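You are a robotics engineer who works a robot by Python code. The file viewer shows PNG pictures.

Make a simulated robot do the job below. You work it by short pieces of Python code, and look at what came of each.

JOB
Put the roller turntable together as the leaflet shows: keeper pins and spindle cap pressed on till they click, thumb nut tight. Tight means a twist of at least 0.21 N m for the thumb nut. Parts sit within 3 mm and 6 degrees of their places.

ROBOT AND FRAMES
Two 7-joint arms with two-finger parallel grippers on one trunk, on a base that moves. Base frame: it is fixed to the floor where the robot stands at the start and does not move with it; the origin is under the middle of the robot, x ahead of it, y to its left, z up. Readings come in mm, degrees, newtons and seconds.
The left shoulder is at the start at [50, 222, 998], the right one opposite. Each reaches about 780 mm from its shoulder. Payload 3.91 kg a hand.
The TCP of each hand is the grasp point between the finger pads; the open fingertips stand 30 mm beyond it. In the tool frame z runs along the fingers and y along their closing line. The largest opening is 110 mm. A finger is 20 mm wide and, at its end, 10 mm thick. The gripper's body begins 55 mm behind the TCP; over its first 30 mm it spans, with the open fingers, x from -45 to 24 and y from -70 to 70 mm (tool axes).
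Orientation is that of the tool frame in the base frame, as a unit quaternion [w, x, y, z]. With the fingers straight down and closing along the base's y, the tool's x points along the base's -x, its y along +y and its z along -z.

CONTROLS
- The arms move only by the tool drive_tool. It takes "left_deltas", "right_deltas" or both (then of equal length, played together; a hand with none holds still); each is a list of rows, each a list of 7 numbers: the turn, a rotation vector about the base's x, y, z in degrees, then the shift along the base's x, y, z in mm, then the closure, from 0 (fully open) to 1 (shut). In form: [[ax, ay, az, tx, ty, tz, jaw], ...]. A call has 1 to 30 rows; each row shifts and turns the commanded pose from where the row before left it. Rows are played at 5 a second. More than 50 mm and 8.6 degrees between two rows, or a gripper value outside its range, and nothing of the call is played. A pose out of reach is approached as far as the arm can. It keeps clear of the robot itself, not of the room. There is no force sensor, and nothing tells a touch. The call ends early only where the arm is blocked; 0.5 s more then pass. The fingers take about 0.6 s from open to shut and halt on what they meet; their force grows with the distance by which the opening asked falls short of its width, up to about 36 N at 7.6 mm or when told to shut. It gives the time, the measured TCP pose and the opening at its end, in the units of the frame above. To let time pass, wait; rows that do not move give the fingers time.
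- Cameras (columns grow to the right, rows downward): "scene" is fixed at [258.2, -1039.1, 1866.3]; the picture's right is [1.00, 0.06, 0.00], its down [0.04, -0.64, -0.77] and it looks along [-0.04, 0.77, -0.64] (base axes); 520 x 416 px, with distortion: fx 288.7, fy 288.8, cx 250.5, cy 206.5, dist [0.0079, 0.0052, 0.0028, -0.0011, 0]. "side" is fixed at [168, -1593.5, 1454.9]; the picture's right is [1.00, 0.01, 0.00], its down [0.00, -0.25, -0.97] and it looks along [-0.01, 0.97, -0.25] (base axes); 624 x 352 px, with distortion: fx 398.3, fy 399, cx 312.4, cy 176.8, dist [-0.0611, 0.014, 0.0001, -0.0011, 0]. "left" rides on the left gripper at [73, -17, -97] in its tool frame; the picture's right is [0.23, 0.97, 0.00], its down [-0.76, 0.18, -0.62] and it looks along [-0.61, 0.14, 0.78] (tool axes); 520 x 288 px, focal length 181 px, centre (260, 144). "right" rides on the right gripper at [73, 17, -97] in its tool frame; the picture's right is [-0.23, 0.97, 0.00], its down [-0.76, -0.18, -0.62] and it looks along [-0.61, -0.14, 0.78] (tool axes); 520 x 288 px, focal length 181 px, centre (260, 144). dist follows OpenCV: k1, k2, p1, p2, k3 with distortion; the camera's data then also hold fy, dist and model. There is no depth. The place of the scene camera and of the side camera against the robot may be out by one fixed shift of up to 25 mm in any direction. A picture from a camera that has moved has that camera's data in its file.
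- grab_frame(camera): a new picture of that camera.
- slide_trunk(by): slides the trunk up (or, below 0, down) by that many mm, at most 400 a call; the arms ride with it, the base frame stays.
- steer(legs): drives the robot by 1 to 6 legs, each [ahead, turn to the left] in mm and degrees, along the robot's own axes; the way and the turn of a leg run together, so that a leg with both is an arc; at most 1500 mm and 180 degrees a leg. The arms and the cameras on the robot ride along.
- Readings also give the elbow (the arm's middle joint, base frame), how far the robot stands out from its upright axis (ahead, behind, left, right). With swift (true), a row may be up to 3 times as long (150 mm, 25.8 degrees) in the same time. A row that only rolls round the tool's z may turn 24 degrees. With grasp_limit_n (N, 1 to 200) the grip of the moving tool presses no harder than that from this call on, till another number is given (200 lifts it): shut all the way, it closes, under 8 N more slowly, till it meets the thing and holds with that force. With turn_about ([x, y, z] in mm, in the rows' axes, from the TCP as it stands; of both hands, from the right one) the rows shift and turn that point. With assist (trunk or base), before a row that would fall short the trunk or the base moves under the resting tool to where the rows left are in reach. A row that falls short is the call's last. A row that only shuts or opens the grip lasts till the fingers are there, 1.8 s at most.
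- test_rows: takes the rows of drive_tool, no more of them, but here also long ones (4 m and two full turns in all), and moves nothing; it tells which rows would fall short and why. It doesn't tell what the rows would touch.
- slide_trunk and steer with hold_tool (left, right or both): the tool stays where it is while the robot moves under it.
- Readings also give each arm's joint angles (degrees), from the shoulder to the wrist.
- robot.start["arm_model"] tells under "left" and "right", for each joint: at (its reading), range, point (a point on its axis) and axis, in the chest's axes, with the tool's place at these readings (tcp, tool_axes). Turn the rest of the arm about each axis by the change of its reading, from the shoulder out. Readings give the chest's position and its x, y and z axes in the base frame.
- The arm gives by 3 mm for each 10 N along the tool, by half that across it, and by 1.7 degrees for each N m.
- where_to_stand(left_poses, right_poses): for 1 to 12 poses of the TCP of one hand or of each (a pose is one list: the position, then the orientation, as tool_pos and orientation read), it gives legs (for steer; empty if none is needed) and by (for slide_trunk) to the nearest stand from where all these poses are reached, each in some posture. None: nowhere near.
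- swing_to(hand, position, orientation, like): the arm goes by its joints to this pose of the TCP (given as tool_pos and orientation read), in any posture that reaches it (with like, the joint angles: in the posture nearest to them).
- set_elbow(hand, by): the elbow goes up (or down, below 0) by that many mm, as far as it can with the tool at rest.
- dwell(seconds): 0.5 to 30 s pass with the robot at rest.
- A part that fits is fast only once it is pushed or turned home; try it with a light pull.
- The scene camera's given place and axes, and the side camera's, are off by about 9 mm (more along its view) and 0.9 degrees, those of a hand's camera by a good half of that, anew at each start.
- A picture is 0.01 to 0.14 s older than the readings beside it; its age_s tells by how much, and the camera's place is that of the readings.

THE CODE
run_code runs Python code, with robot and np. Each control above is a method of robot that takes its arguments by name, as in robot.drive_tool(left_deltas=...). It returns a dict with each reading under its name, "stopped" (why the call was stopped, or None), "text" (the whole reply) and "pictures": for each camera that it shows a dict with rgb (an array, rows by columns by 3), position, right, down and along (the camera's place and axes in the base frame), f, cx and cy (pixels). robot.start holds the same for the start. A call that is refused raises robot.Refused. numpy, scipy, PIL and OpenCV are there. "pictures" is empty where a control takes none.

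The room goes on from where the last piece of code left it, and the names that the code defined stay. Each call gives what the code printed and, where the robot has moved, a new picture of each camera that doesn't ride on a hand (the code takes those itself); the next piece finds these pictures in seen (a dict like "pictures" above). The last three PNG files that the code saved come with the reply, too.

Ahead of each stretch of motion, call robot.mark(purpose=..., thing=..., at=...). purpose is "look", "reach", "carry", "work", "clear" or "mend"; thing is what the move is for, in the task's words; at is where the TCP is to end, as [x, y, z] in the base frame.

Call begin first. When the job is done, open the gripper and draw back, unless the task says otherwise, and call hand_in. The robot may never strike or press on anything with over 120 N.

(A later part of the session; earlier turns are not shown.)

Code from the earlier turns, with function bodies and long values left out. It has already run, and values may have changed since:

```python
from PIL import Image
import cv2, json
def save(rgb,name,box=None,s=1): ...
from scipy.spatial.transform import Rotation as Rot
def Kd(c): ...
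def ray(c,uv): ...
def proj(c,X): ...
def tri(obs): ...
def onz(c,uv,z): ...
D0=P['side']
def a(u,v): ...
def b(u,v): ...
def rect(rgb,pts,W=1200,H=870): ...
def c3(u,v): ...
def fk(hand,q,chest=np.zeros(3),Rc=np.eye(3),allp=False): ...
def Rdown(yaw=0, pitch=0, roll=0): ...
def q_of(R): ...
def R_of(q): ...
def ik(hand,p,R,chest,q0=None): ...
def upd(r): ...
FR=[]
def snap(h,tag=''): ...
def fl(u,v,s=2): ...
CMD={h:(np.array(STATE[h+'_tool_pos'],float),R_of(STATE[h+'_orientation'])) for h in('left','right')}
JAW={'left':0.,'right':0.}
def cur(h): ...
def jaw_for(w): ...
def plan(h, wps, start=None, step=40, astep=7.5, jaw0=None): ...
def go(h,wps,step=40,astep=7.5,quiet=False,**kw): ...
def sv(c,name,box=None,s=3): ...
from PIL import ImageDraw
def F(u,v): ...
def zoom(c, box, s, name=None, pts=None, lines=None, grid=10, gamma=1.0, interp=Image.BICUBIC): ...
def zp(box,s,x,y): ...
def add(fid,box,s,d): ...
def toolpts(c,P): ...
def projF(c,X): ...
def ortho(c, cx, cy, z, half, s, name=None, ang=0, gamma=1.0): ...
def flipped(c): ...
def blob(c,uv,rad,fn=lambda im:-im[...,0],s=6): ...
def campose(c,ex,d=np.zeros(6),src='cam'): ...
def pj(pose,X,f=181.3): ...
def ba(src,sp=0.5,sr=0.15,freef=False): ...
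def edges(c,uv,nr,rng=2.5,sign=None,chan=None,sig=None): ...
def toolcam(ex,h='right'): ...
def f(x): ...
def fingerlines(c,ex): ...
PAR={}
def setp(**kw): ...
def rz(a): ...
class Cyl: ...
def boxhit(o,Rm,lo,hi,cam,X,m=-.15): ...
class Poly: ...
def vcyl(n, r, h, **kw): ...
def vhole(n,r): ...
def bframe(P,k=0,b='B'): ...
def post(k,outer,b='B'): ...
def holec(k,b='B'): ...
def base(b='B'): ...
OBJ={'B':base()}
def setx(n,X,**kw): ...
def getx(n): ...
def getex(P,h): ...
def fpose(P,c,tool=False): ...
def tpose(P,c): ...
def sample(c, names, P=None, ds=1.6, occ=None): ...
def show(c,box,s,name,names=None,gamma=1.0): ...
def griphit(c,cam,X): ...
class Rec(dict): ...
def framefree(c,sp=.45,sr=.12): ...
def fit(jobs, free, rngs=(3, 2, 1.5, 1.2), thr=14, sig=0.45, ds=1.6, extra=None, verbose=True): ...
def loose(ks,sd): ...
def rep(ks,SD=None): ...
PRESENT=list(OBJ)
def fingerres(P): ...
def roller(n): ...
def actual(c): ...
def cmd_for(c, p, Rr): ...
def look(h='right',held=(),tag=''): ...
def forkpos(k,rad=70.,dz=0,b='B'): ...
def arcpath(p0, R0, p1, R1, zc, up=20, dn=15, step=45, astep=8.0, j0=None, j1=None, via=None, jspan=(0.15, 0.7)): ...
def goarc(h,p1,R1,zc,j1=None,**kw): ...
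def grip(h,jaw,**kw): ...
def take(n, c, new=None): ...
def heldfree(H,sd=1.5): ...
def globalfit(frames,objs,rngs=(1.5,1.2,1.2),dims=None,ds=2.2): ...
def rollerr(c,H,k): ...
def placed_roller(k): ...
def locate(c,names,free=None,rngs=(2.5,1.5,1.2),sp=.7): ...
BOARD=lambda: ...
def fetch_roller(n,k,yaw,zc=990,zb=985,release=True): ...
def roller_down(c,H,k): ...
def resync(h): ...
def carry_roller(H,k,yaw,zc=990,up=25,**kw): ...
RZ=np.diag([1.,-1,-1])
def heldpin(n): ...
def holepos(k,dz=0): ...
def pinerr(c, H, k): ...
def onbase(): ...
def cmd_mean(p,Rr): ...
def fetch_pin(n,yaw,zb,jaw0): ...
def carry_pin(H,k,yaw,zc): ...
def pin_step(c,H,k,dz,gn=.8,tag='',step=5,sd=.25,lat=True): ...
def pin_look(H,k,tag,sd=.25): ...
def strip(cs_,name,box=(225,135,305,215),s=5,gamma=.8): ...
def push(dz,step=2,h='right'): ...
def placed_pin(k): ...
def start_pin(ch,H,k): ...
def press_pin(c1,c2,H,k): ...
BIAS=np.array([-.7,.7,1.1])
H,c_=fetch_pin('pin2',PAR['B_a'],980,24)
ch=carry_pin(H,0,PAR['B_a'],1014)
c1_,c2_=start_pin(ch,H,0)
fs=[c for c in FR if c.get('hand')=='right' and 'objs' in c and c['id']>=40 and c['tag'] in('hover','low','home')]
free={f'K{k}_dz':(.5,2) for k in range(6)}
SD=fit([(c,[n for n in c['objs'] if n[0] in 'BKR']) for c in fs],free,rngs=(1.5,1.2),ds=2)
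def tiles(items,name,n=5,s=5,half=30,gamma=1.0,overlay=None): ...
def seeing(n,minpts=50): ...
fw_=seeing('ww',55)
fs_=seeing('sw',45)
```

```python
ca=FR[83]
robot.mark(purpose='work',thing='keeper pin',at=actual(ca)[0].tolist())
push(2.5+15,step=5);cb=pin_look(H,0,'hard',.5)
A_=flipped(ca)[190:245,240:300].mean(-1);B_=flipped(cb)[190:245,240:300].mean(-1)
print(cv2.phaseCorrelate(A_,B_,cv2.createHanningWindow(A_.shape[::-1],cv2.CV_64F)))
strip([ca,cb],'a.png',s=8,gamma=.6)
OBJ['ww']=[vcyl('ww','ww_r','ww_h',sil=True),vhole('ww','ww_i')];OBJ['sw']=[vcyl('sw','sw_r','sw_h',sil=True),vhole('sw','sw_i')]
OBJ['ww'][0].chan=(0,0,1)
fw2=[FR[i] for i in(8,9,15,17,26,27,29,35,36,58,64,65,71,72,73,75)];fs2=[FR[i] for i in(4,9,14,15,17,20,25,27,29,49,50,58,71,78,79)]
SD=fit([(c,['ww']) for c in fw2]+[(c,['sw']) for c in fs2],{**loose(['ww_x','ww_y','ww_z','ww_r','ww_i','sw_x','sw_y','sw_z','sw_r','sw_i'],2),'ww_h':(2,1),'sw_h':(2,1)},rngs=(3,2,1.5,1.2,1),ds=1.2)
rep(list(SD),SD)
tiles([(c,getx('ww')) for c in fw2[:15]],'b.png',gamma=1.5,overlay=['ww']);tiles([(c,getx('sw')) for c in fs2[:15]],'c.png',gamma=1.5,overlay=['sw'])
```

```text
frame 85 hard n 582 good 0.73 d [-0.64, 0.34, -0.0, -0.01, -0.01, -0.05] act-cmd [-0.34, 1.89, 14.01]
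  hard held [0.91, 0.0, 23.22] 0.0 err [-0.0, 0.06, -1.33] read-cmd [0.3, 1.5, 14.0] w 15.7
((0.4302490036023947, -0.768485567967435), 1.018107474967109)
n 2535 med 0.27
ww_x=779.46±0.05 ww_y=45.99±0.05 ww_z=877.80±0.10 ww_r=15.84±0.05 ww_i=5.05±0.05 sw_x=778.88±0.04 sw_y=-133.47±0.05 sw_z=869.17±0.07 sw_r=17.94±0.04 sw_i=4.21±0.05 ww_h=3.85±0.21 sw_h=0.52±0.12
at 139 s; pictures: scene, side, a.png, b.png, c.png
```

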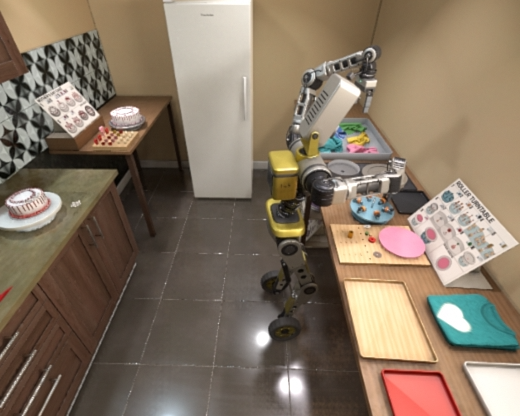

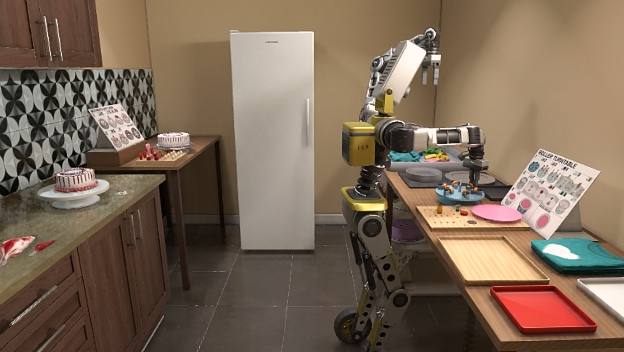

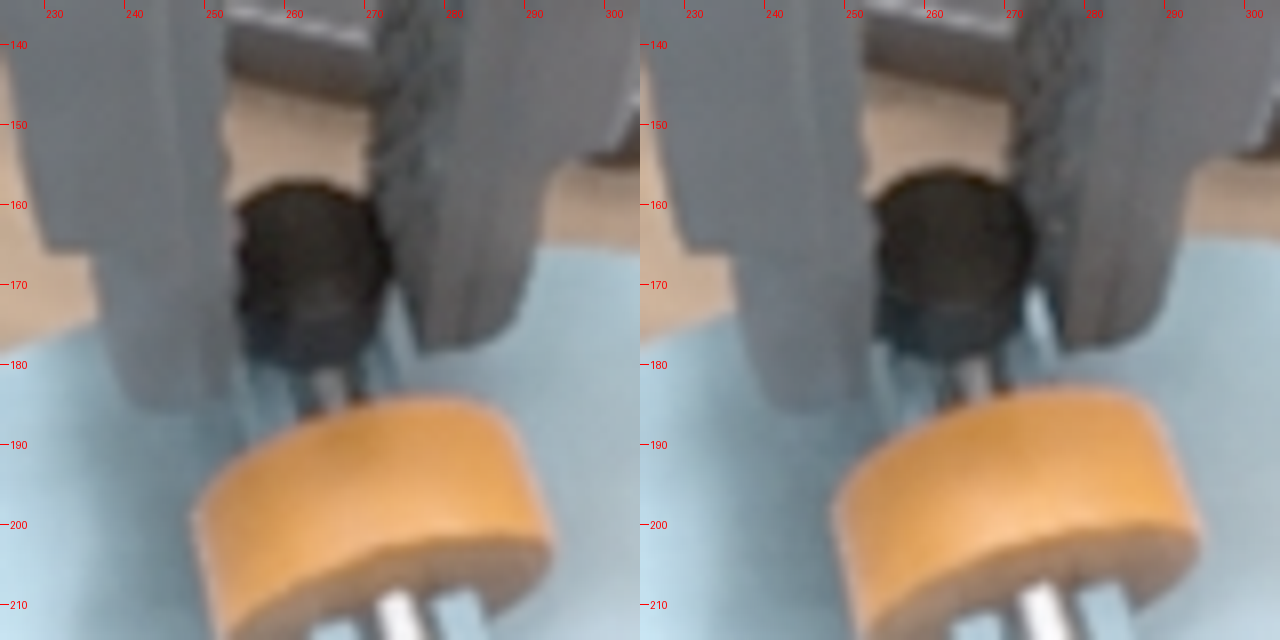

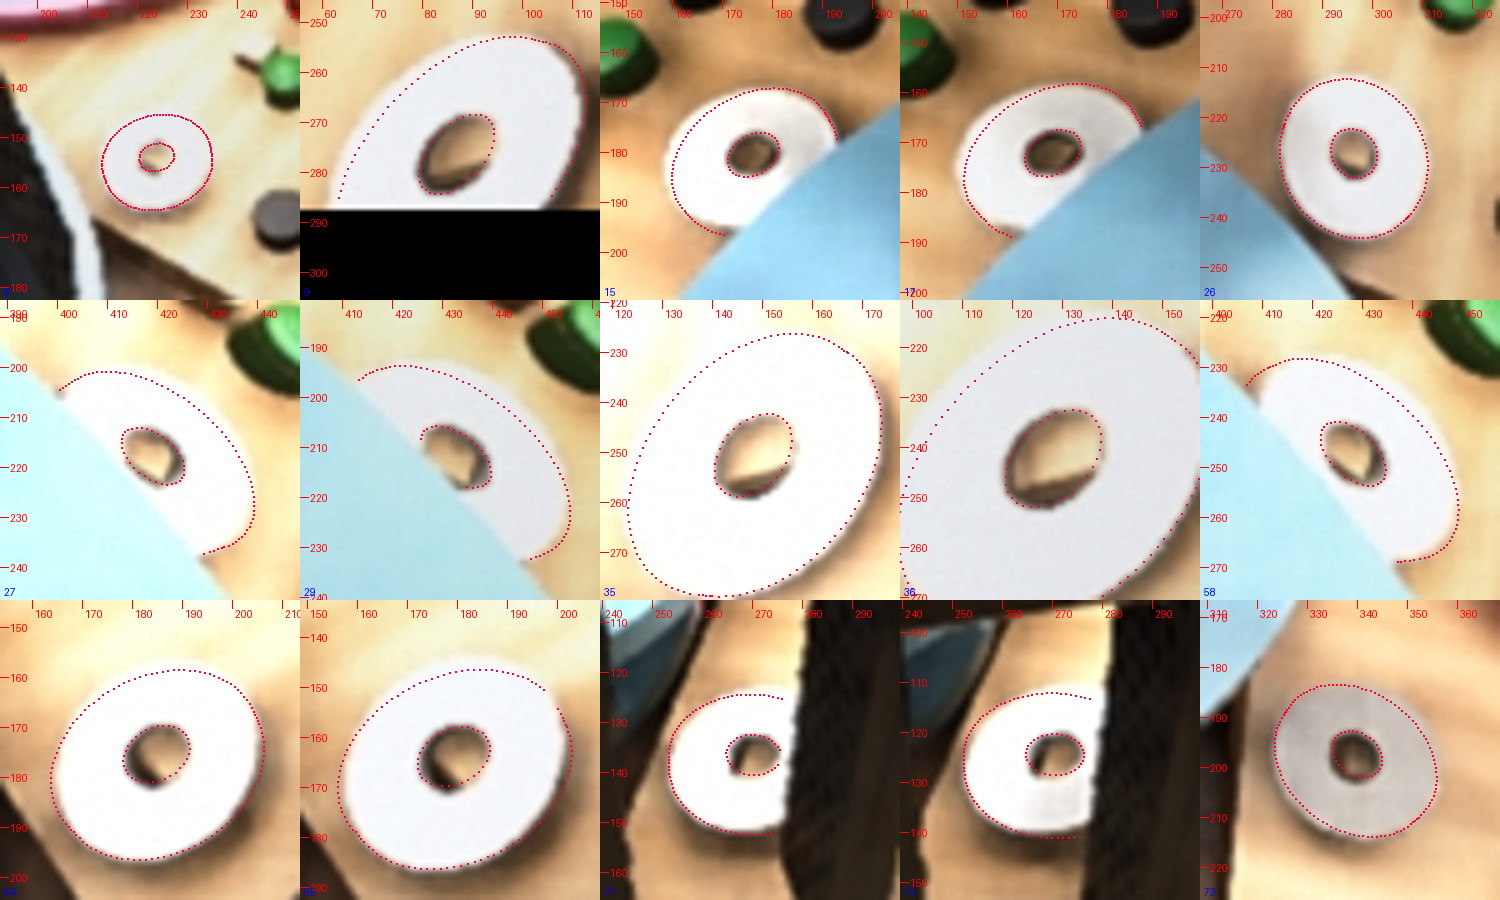

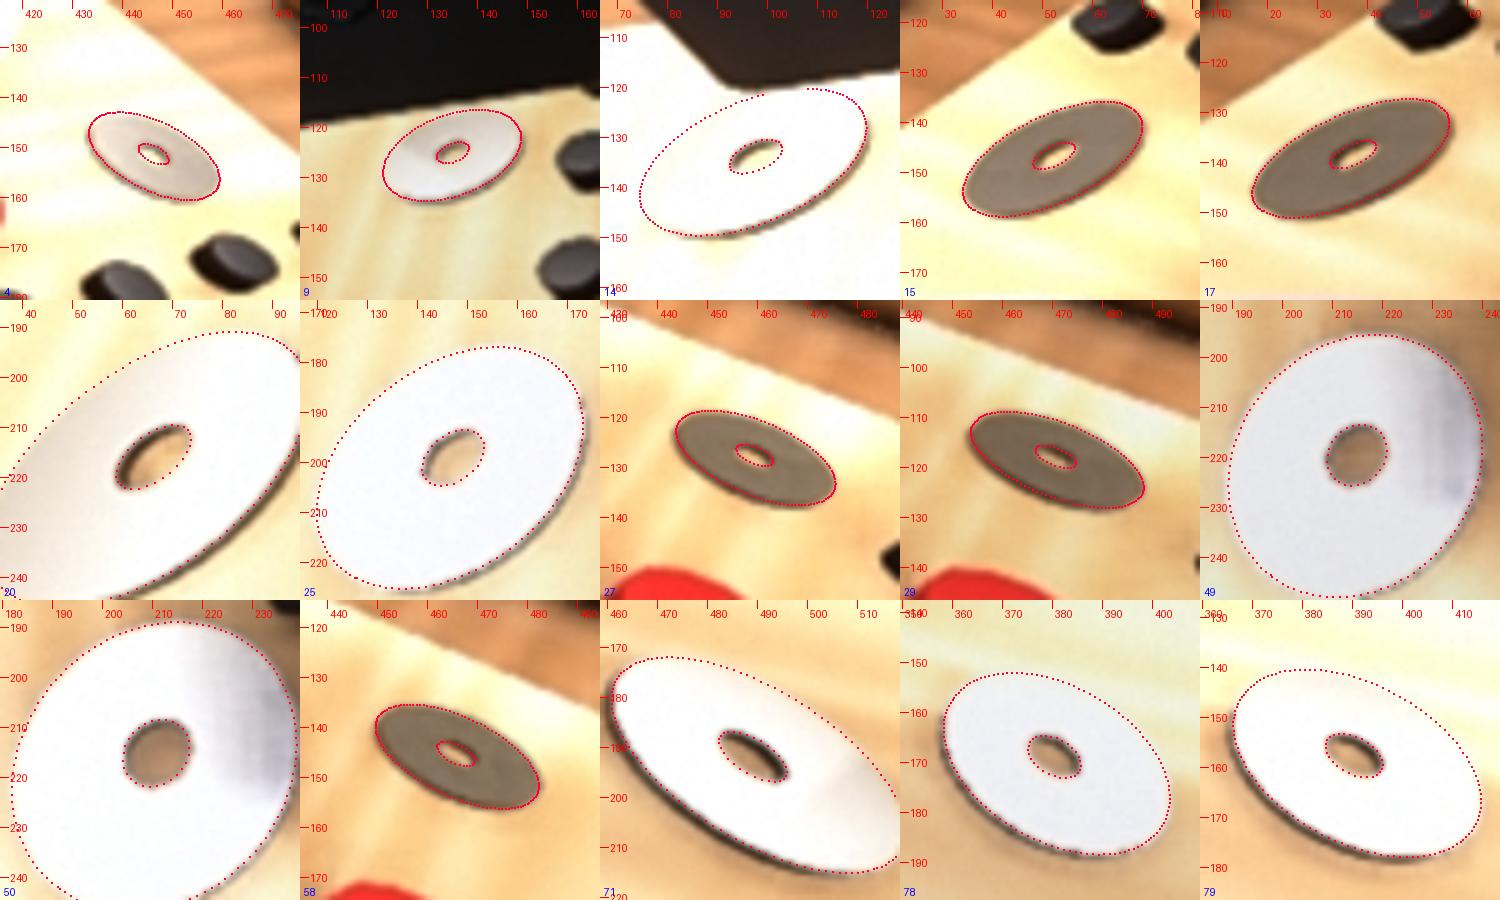

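```python
PAR['K0_dz']=PAR['K3_dz']=.85
setp(ww_h=2.5,ww_r=16.3,ww_i=5.3,sw_h=2.0)
def heldring(n,r,h,i=None,chan=None):
    fr=lambda P:(np.array([P[n+'_x'],P[n+'_y'],P[n+'_z']]),Rot.from_euler('y',P.get(n+'_t',0),degrees=True).as_matrix()@RZ)
    o=[Cyl(lambda P:(*fr(P),P[r],-P[h],0),sil=PAR[h]<5)]
    if i: o.append(Cyl(lambda P:(*fr(P),P[i],-1,0),ends=(1,),sides=False,solid=False))
    return o
robot.mark(purpose='clear',thing='keeper pin',at=(actual(cb)[0]+[0,0,25]).tolist())
push(-12.3,step=7);grip('right',jaw_for(26),quiet=True)
yaw=66;g=getx('ww')+[0,0,25.8]
robot.mark(purpose='reach',thing='white washer',at=g.tolist())
p,Rr=cmd_mean(g,Rdown(yaw))
W=arcpath(*CMD['right'],p+[0,0,16],Rr,1010,up=25,dn=45,j0=JAW['right'],j1=jaw_for(41))
print(robot.test_rows(right_deltas=plan('right',W,astep=8.5)[0])['text'])
```

```text
every row is in reach
at 140 s; pictures: scene, side
```

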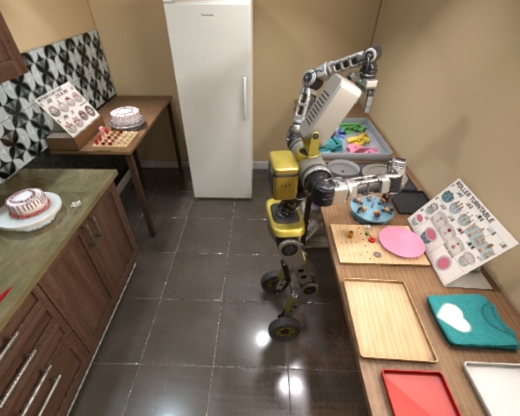

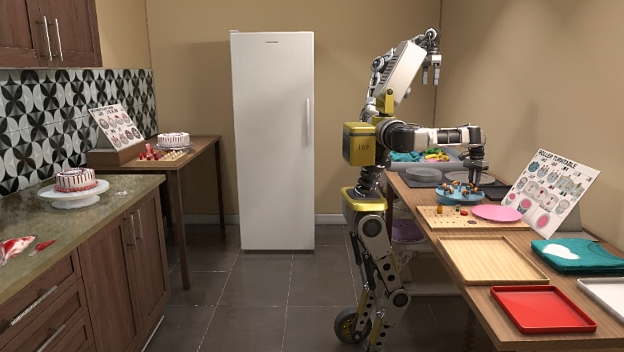

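```python
go('right',W,astep=8.5)
c=look(tag='pre ww');q=locate(c,BOARD()+onbase())
SD=fit([(c,['ww'])],{**loose(['ww_x','ww_y'],.5),**loose(['ww_z'],.3)},rngs=(2,1.5,1.2));rep(list(SD),SD)
show(c,(150,100,400,288),5,'a.png')
assert q>.6
g=getx('ww')+[0,0,25.8];b_=actual(c)[0]-c['cmd'][0];p=g-(.6*b_+.4*BIAS)
go('right',[(p,Rr,None,6)],quiet=True)
c=look(tag='grasp ww');locate(c,BOARD()+onbase());print('grasp off',actual(c)[0]-g,Rdown(yaw).inv().apply(actual(c)[0]-g))
show(c,(200,120,330,220),9,'b.png');cgr=c
```

```text
t=142.7 right pos [779.4  43.9 919. ] err [-0.8 -1.4  0.5] rot err [-0.09, 0.02, 0.19] w=41.3 q=[  94.1   33.4 -112.3  116.6  -96.1   70.7 -154.2]
 frame 86 pre ww n 153 good 0.88 d [-0.21, 0.67, -0.41, 0.08, -0.0, -0.09] act-cmd [-1.64, -0.05, 0.03]
n 35 med 0.39
ww_x=779.01±0.21 ww_y=45.53±0.27 ww_z=877.67±0.29
 frame 87 grasp ww n 120 good 0.77 d [-0.99, 1.16, 0.26, 0.04, 0.0, -0.03] act-cmd [-0.73, 0.0, 0.31]
grasp off [ 0.5 -0.2 -0.2] [ 0.  -0.6  0.2]
at 144 s; pictures: scene, side, a.png, b.png
```

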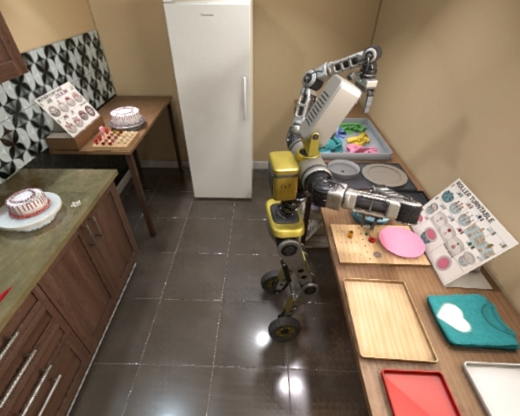

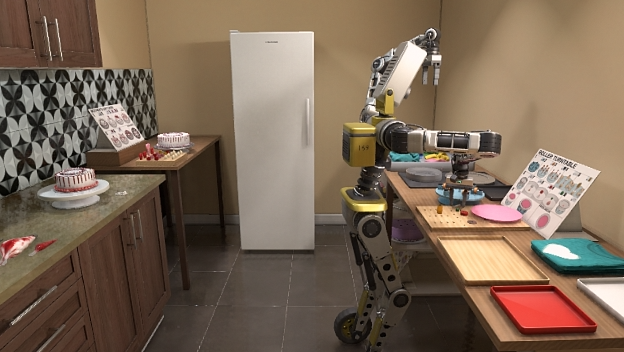

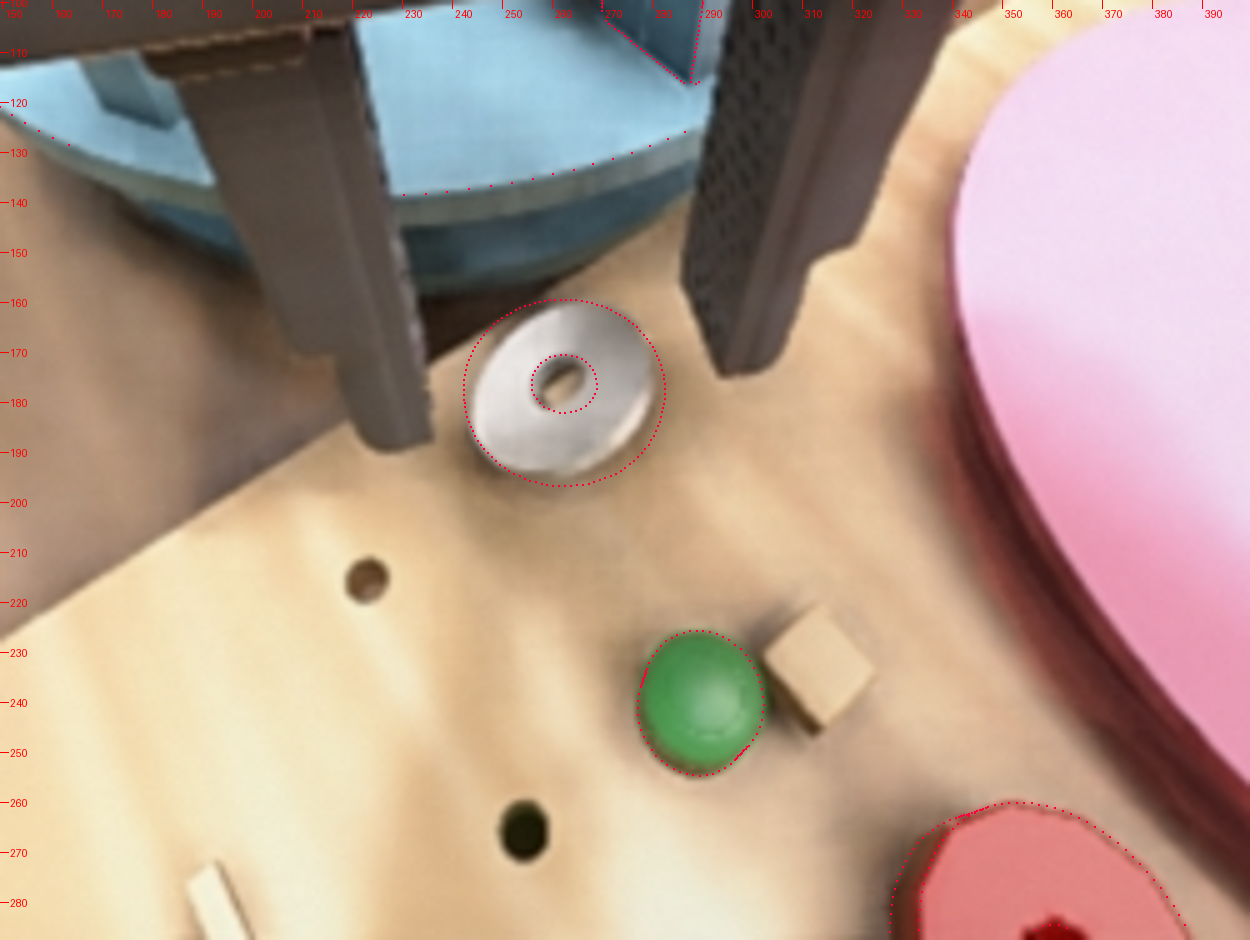

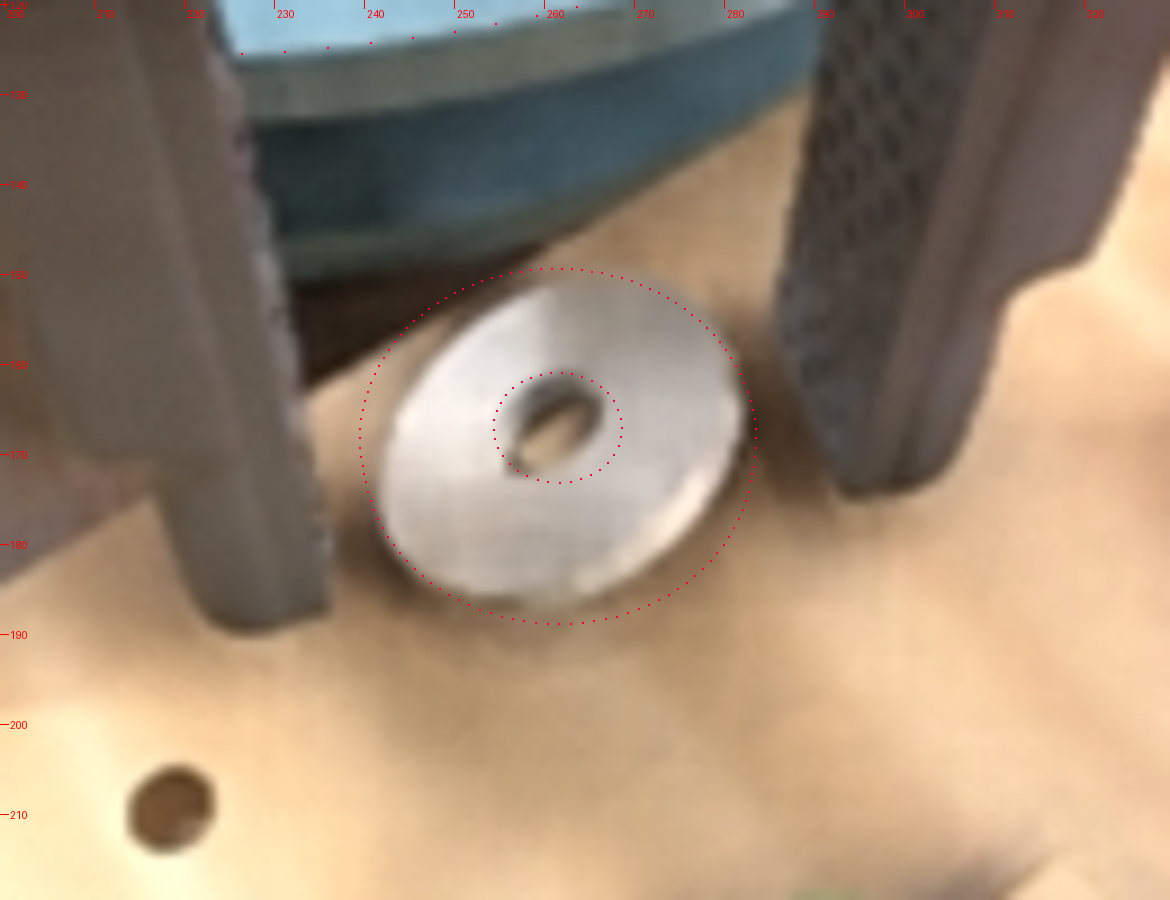

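```python
def tring(n,r,h,i):
    fr=lambda P:(np.array([P[n+'_x'],P[n+'_y'],P[n+'_z']]),cv2.Rodrigues(np.radians([P[n+'_rx'],P[n+'_ry'],0.]))[0])
    return [Cyl(lambda P:(*fr(P),P[r],-P[h],0),sil=True),Cyl(lambda P:(*fr(P),P[i],-1,0),ends=(1,),sides=False,solid=False)]
OBJ['ww']=tring('ww','ww_r','ww_h','ww_i');OBJ['ww'][0].chan=(-.5,0,1);OBJ['ww'][1].chan=(-.5,0,1)
setp(ww_rx=-15,ww_ry=0)
fw3=fw2+[FR[86],FR[87]]
SD=fit([(c,['ww']) for c in fw3],{**loose(['ww_x','ww_y','ww_z','ww_r','ww_i'],2),'ww_h':(2.5,1),'ww_rx':(0,30),'ww_ry':(0,30)},rngs=(4,3,3,2,2,1.5,1.2,1),ds=1.2,thr=8)
rep(list(SD),SD)
tiles([(c,getx('ww')) for c in fw3],'b.png',n=6,s=4.2,gamma=1.5,overlay=['ww'])
save(np.hstack([D0['rgb'][195:222,440:480],snap('side')['rgb'][195:222,440:480]]),'c.png',s=16)
```

```text
n 1563 med 0.19
ww_x=779.26±0.04 ww_y=46.12±0.04 ww_z=877.71±0.08 ww_r=16.16±0.04 ww_i=4.97±0.04 ww_h=0.34±0.23 ww_rx=-13.94±0.46 ww_ry=-8.60±0.37
at 144 s; pictures: b.png, c.png
```

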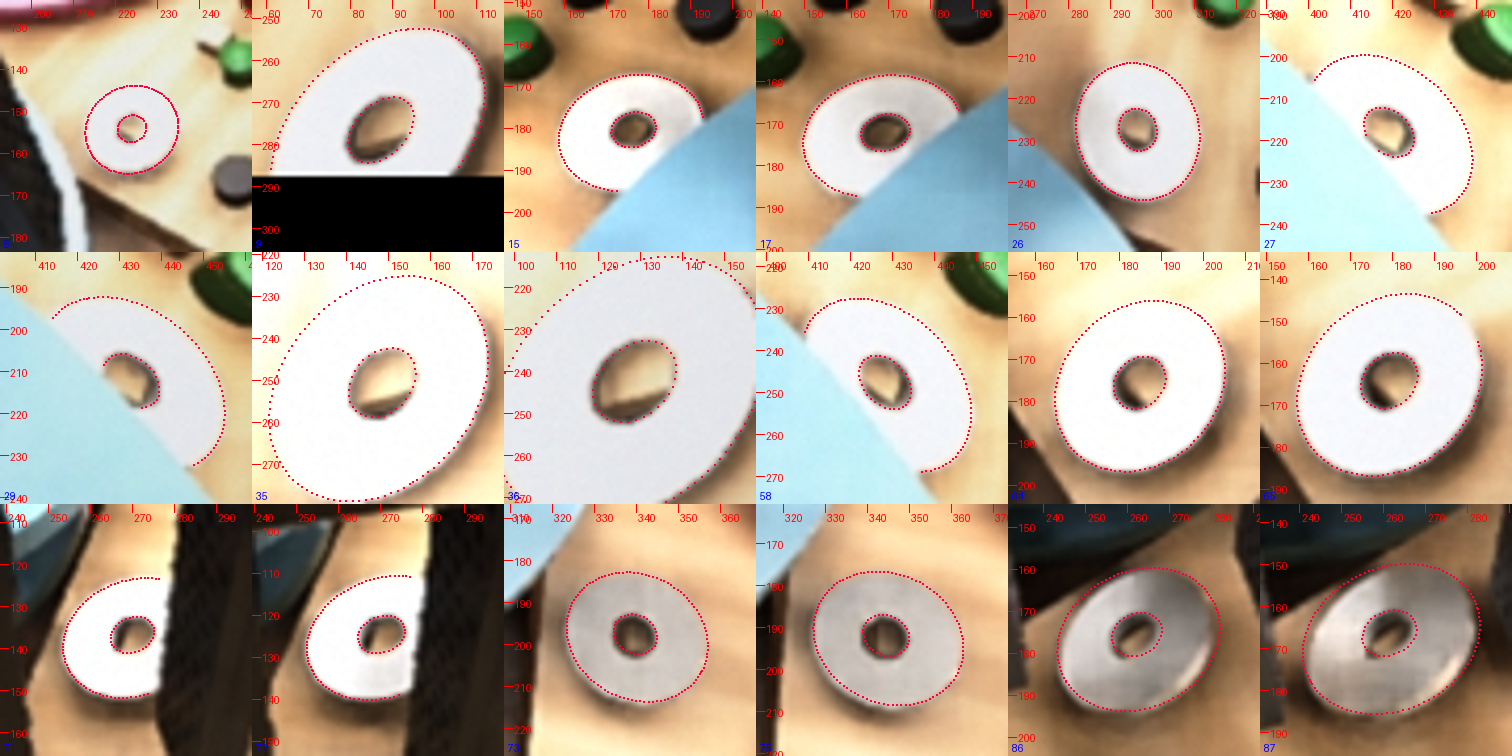

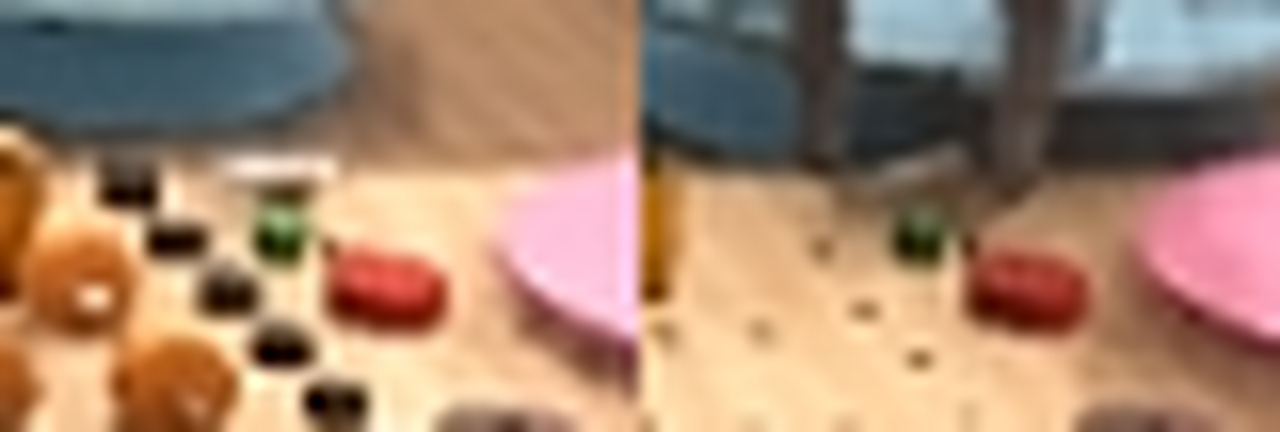

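```python
setp(ww_h=2.0,ww_r=16.1,ww_i=5.1)
keys=['ww_x','ww_y','ww_z','ww_rx','ww_ry'];keep={k:PAR[k] for k in keys}
for grp in([8,9,15,17],[26,27,29,35,36],[58,64,65],[71,72,73,75],[86,87]):
    SD=fit([(FR[i],['ww']) for i in grp],{**loose(keys[:2],1.5),'ww_z':(PAR['ww_z'],1),'ww_rx':(PAR['ww_rx'],20),'ww_ry':(PAR['ww_ry'],20)},rngs=(3,3,2,2,1.5,1.2,1),ds=1.0,thr=8,verbose=False)
    print(grp,end=' ');rep(keys,SD)
i1=show(FR[86],(230,145,295,210),11,None,names=['ww']);i2=show(FR[87],(230,135,295,200),11,None,names=['ww'])
im=Image.new('RGB',(i1.width*2,i1.height));im.paste(i1,(0,0));im.paste(i2,(i1.width,0));im.save('a.png')
sd_=snap('side');sc_=snap('scene')
save(np.hstack([sd_['rgb'][195:222,440:480],sc_['rgb'][214:241,348:388]]),'c.png',s=16)
```

```text
[8, 9, 15, 17] ww_x=779.59±0.09 ww_y=46.13±0.10 ww_z=877.99±0.15 ww_rx=-11.66±1.06 ww_ry=-6.02±0.84
[26, 27, 29, 35, 36] ww_x=779.30±0.07 ww_y=46.17±0.06 ww_z=877.82±0.11 ww_rx=-14.15±1.02 ww_ry=-8.24±0.74
[58, 64, 65] ww_x=779.47±0.08 ww_y=46.24±0.07 ww_z=877.94±0.12 ww_rx=-15.35±0.88 ww_ry=-6.57±0.65
[71, 72, 73, 75] ww_x=778.95±0.18 ww_y=46.29±0.10 ww_z=877.54±0.26 ww_rx=-14.12±1.25 ww_ry=-11.62±1.16
[86, 87] ww_x=778.61±0.24 ww_y=46.34±0.29 ww_z=877.22±0.66 ww_rx=-21.00±0.66 ww_ry=-16.50±1.00
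at 144 s; pictures: a.png, c.png
```

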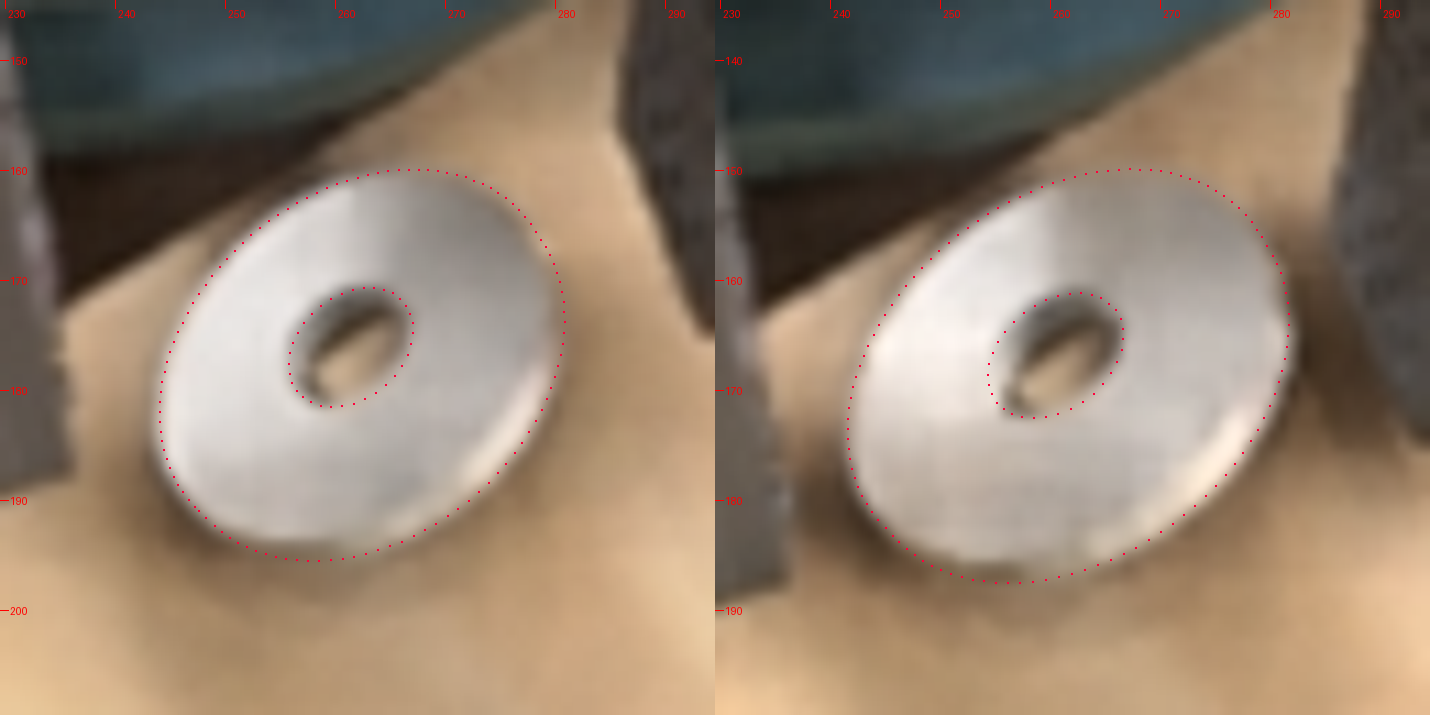

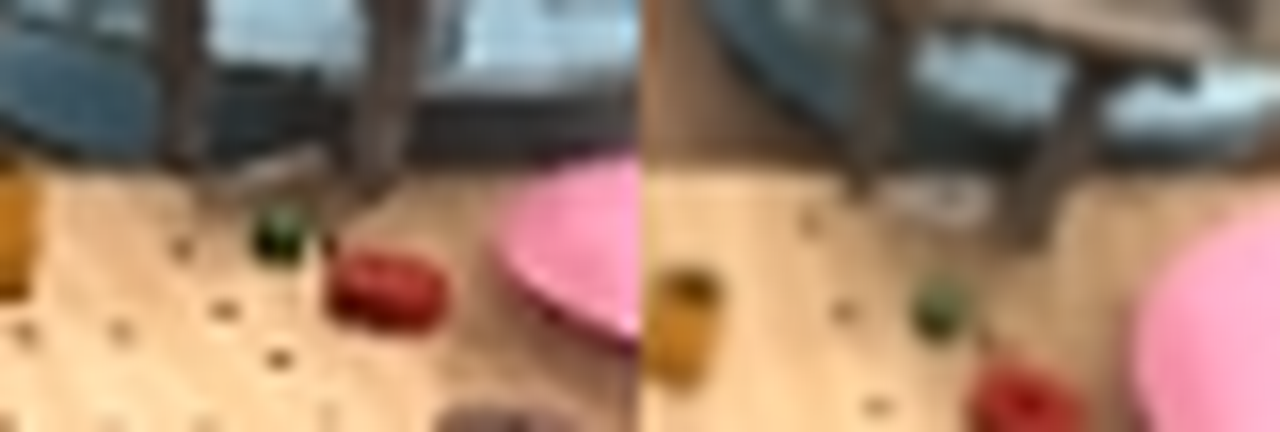

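```python
nrm=cv2.Rodrigues(np.radians([PAR['ww_rx'],PAR['ww_ry'],0.]))[0][:,2];wc=getx('ww')-nrm*1.0
Rg=Rdown(78)*Rot.from_euler('x',6,degrees=True)
if Rg.apply([0,1,0])[2]>0: Rg=Rdown(78)*Rot.from_euler('x',-6,degrees=True)
g=wc-24.8*Rg.apply([0,0,1])
for y in(20.5,30.5,-20.5): print(y,g+Rg.apply([0,y,30]))
print('normal in tool',np.round(Rg.inv().apply(nrm),2).tolist(),g)
robot.mark(purpose='reach',thing='white washer',at=g.tolist())
p,Rr=cmd_for(cgr,g,Rg)
rows=plan('right',[(p,Rr,None,2)],astep=4.5)[0];print(robot.test_rows(right_deltas=rows)['text'])
go('right',[(p,Rr,None,2)],astep=4.5)
c=look(tag='grasp ww2');locate(c,BOARD()+onbase());print('grasp off',Rg.inv().apply(actual(c)[0]-g))
SD=fit([(c,['ww']),(FR[87],['ww'])],{**loose(keys[:2],1),'ww_z':(PAR['ww_z'],.7),'ww_rx':(PAR['ww_rx'],10),'ww_ry':(PAR['ww_ry'],10)},rngs=(2,2,1.5,1.2,1),ds=1.0,thr=8);rep(keys,SD)
show(c,(200,120,330,220),9,'b.png');cgr=c
```

```text
20.5 [759.5  50.1 869. ]
30.5 [749.7  52.2 868. ]
-20.5 [799.4  41.6 873.3]
normal in tool [-0.29, 0.25, -0.92] [776.4  46.5 901. ]
every row is in reach
t=144.7 right pos [777.1  47.3 901. ] err [0.  0.8 0.3] rot err [-0.03, 0.07, -0.06] w=41.1 q=[  93.2   31.  -115.5  118.9 -105.6   69.9 -158.2]
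 frame 91 grasp ww2 n 76 good 0.83 d [-0.34, -0.1, -0.47, 0.01, -0.0, -0.02] act-cmd [-0.77, 1.26, 0.45]
grasp off [-1.2  0.3 -0.2]
n 149 med 0.2
ww_x=778.68±0.24 ww_y=46.26±0.27 ww_z=877.17±0.56 ww_rx=-21.07±0.70 ww_ry=-16.51±1.23
at 145 s; pictures: scene, side, b.png
```

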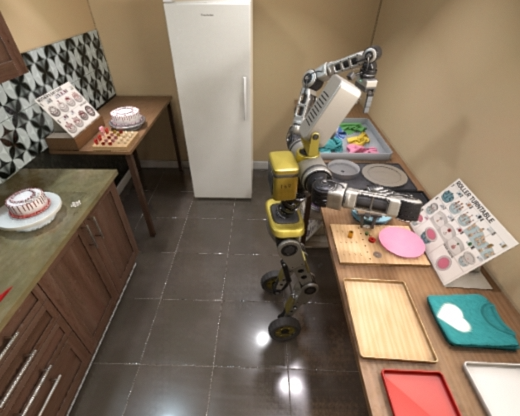

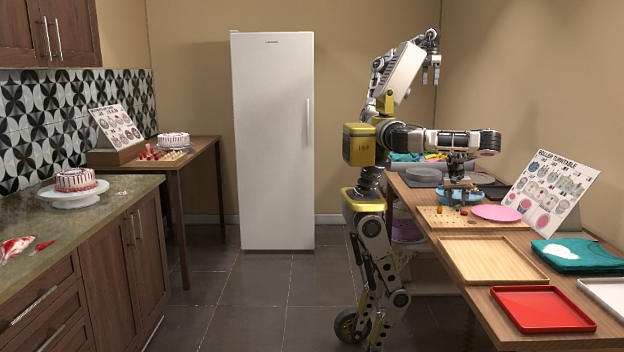

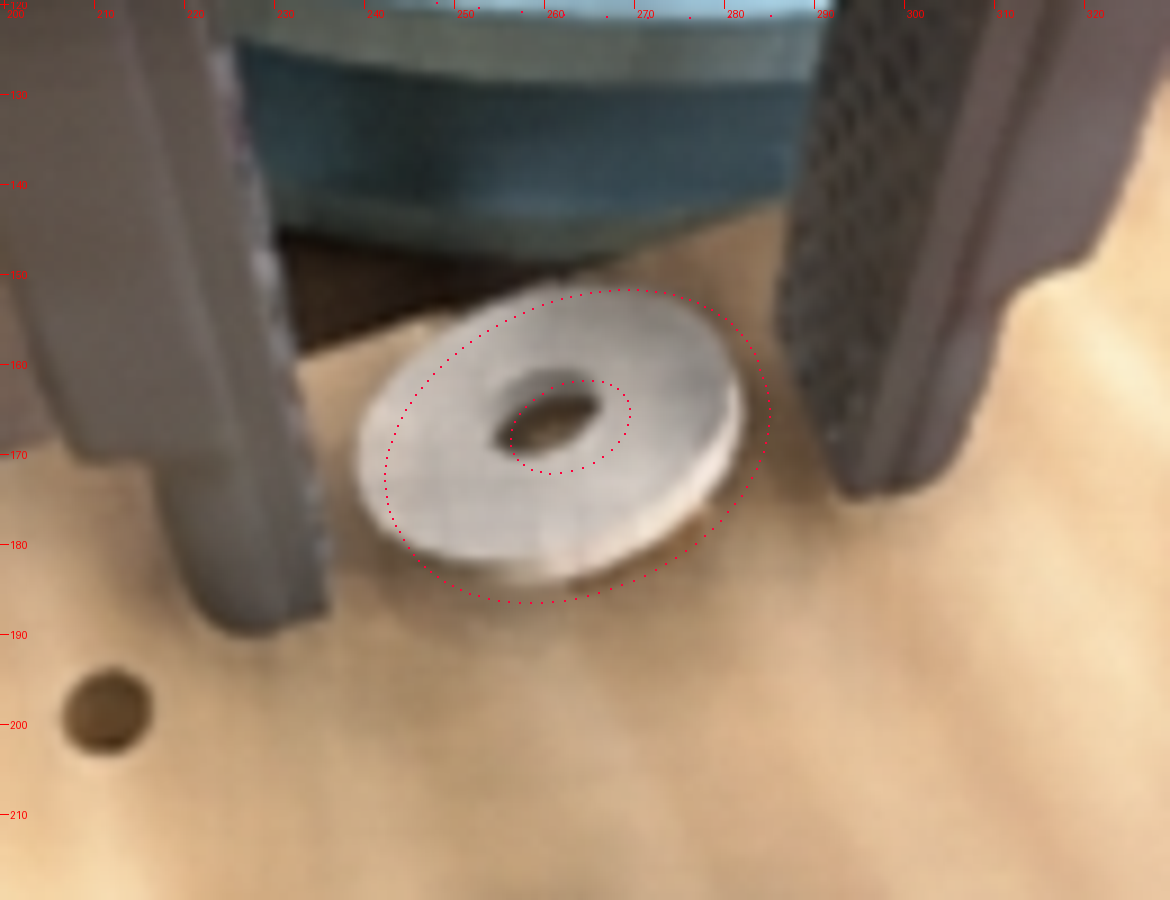

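```python
c=look(tag='grasp ww3')
for j in range(6): PAR['f%d_%d'%(c['id'],j)]=PAR['f91_%d'%j]
print(np.abs(flipped(c)-flipped(FR[91]))[140:200,230:290].mean(),c['tp'],FR[91]['tp'])
PAR['ww_x']-=2;PAR['ww_y']+=1.8;PAR['ww_z']-=.7
SD=fit([(c,['ww'])],{**loose(keys[:2],2),'ww_z':(PAR['ww_z'],1),'ww_rx':(PAR['ww_rx'],10),'ww_ry':(PAR['ww_ry'],10)},rngs=(2.5,2,1.5,1.2,1),ds=.8,thr=8);rep(keys,SD)
i1=show(c,(215,135,305,200),8,None,names=['ww']);i2=zoom(c,(215,135,305,200),8)
im=Image.new('RGB',(i1.width*2,i1.height));im.paste(i1,(0,0));im.paste(i2,(i1.width,0));im.save('a.png')
sd2=snap('side');sc2=snap('scene')
save(np.vstack([np.hstack([sd_['rgb'][195:222,440:480],sc_['rgb'][214:241,348:388]]),np.hstack([sd2['rgb'][195:222,440:480],sc2['rgb'][214:241,348:388]])]),'c.png',s=16)
nrm=cv2.Rodrigues(np.radians([PAR['ww_rx'],PAR['ww_ry'],0.]))[0][:,2];pa,Ra=actual(c);print(Ra.inv().apply(getx('ww')-pa),np.round(Ra.inv().apply(nrm),2).tolist())
```

```text
5.3896296296296295 [777.1  47.3 901. ] [777.1  47.3 901. ]
n 149 med 0.11
ww_x=777.54±0.29 ww_y=48.58±0.36 ww_z=876.38±0.65 ww_rx=-20.09±0.74 ww_ry=-12.60±1.09
[-1.   1.5 24.7] [-0.29, 0.18, -0.94]
at 145 s; pictures: a.png, c.png
```

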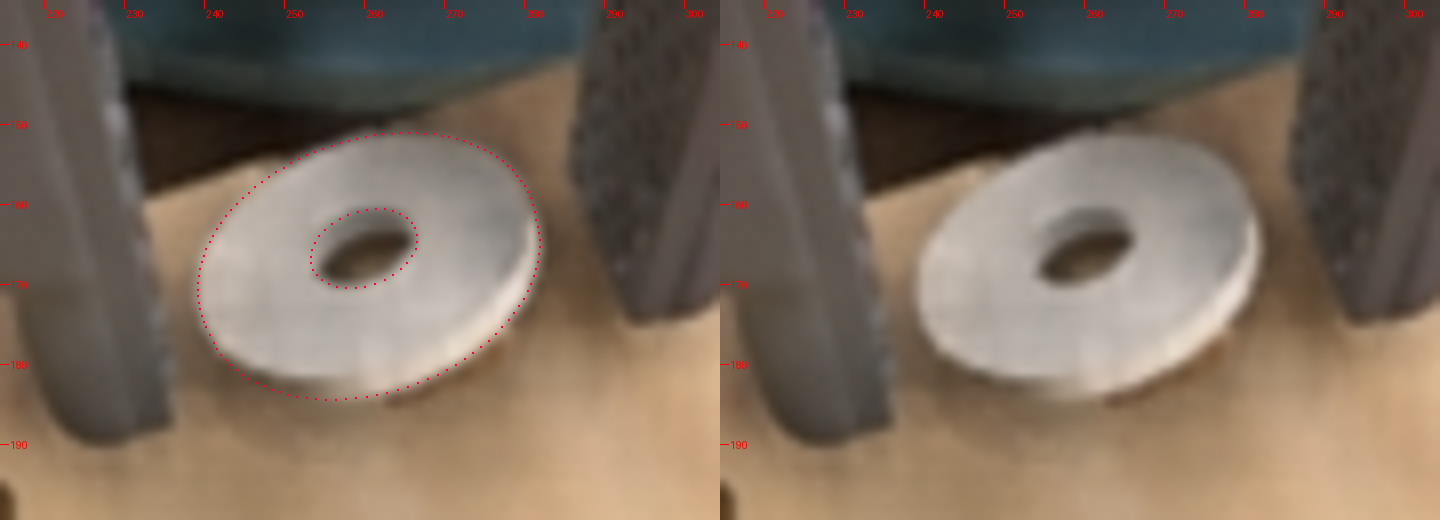

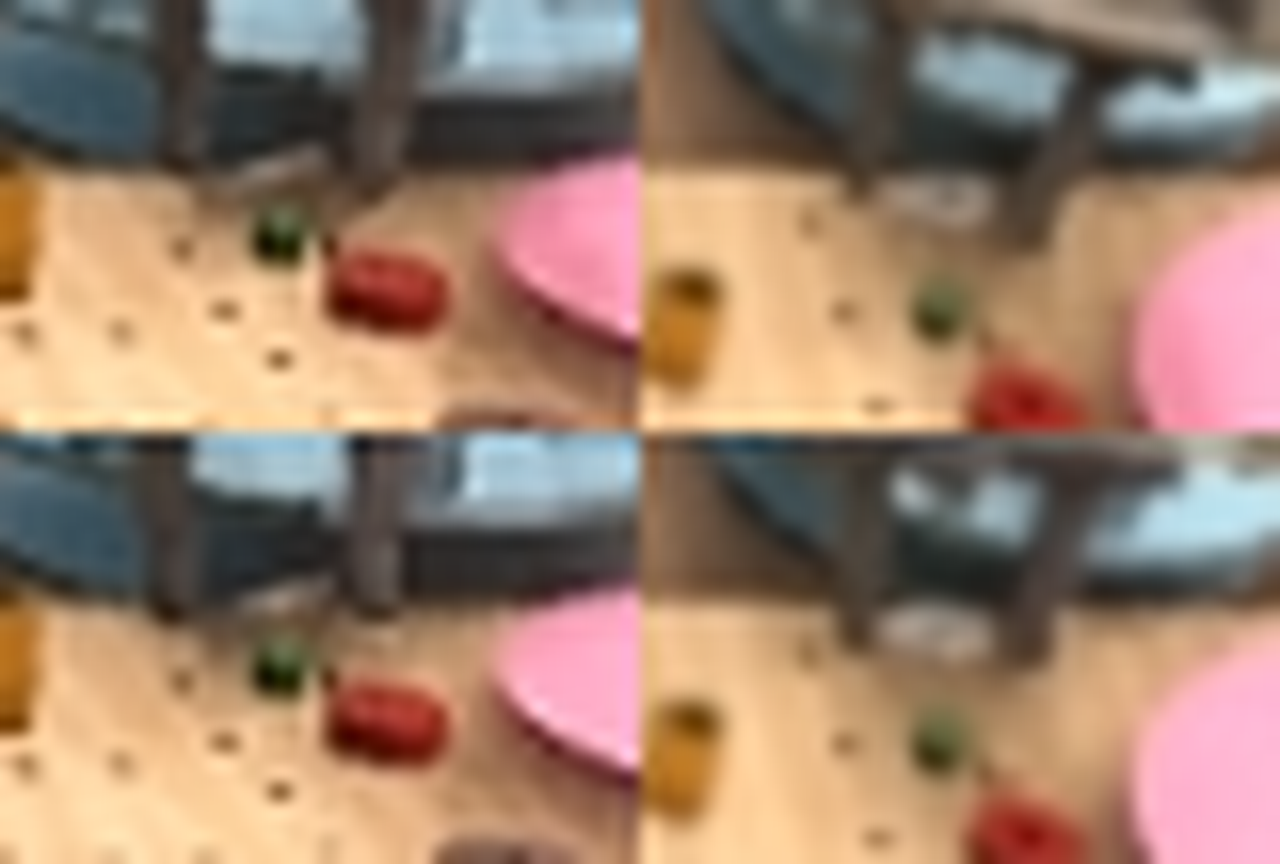

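```python
p,Rr=CMD['right']
go('right',[(p+Rr.apply([0,1.2,0]),Rr,jaw_for(37))],quiet=True)
grip('right',1.0,grasp_limit_n=7);
c=look(tag='closed ww');zoom(c,(215,135,305,200),8,'a.png')
```

```text
t=146.3 right pos [776.   46.1 901. ] err [ 0.1 -0.7  0.4] rot err [-0.03, 0.07, -0.06] w=30.3 q=[  93.2   30.9 -115.6  119.1 -105.7   69.9 -157.9]
at 146 s; pictures: scene, side, a.png
```

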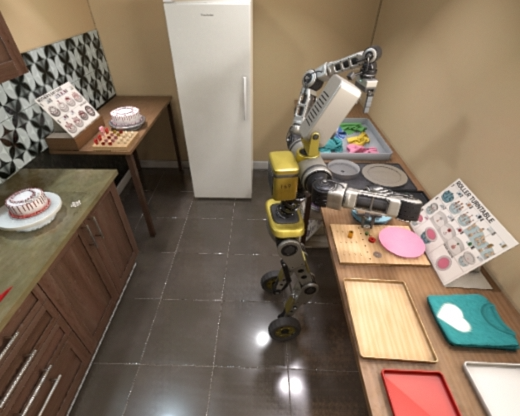

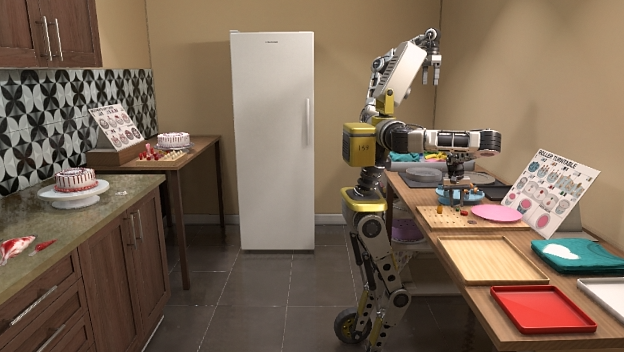

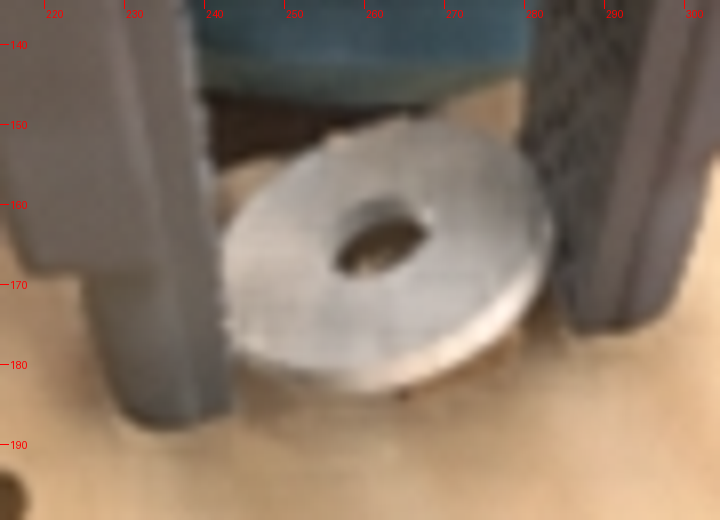

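```python
def heldtring(n,r,h,i,chan=None):
    fr=lambda P:(np.array([P[n+'_x'],P[n+'_y'],P[n+'_z']]),cv2.Rodrigues(np.radians([P[n+'_rx'],P[n+'_ry'],0.]))[0]@RZ)
    o=[Cyl(lambda P:(*fr(P),P[r],-P[h],0),sil=PAR[h]<5),Cyl(lambda P:(*fr(P),P[i],-1,0),ends=(1,),sides=False,solid=False)]
    for q in o: q.chan=chan
    return o
def hnormal(H): return cv2.Rodrigues(np.radians([PAR[H+'_rx'],PAR[H+'_ry'],0.]))[0]@np.array([0,0,-1.])
def hfree(H,sxy=1,sz=.6,sr=5): return {H+'_x':(PAR[H+'_x'],sxy),H+'_y':(PAR[H+'_y'],sxy),H+'_z':(PAR[H+'_z'],sz),H+'_rx':(PAR[H+'_rx'],sr),H+'_ry':(PAR[H+'_ry'],sr)}
PRESENT.remove('ww');H='Hww';setp(ww_h=3.0);setx(H,[-1.5,0,24.3],rx=15,ry=17);OBJ[H]=heldtring(H,'ww_r','ww_h','ww_i')
print(hnormal(H).round(2).tolist())
sp=getx('B')+[0,0,PAR['th_h']]
robot.mark(purpose='carry',thing='white washer',at=(getx('B')+[0,0,30]).tolist())
p,Rr=CMD['right']
go('right',[(p+[0,0,12],None,None,6),(p+[0,0,60],None,None,30),(p+[8,22,100],Rdown(55),None,35)])
c=look(held=[H],tag='lifted ww');locate(c,onbase())
SD=fit([(c,[H])],hfree(H,1.5,.6,10),rngs=(3,2.5,2,1.5,1.2,1),ds=.8,thr=8);rep(list(SD),SD)
i1=show(c,(215,135,305,200),8,None,names=[H]);i2=zoom(c,(215,135,305,200),8)
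im=Image.new('RGB',(i1.width*2,i1.height));im.paste(i1,(0,0));im.paste(i2,(i1.width,0));im.save('a.png')
show(c,(80,80,440,288),4,'b.png')
```

```text
[-0.29, 0.26, -0.92]
t=148.4 right pos [ 784.5   71.2 1000.7] err [0.6 2.4 0.1] rot err [0.1, 0.05, 0.03] w=30.3 q=[ 102.8   30.6 -104.9  115.2  -83.3   77.9 -144.3]
 frame 96 lifted ww n 679 good 0.88 d [-0.44, -0.82, -0.26, -0.06, 0.03, -0.04] act-cmd [-0.01, 1.52, 0.64]
n 133 med 0.1
Hww_x=-1.97±0.32 Hww_y=0.14±0.14 Hww_z=24.51±0.54 Hww_rx=12.79±0.83 Hww_ry=18.43±0.58
at 148 s; pictures: scene, side, a.png, b.png
```

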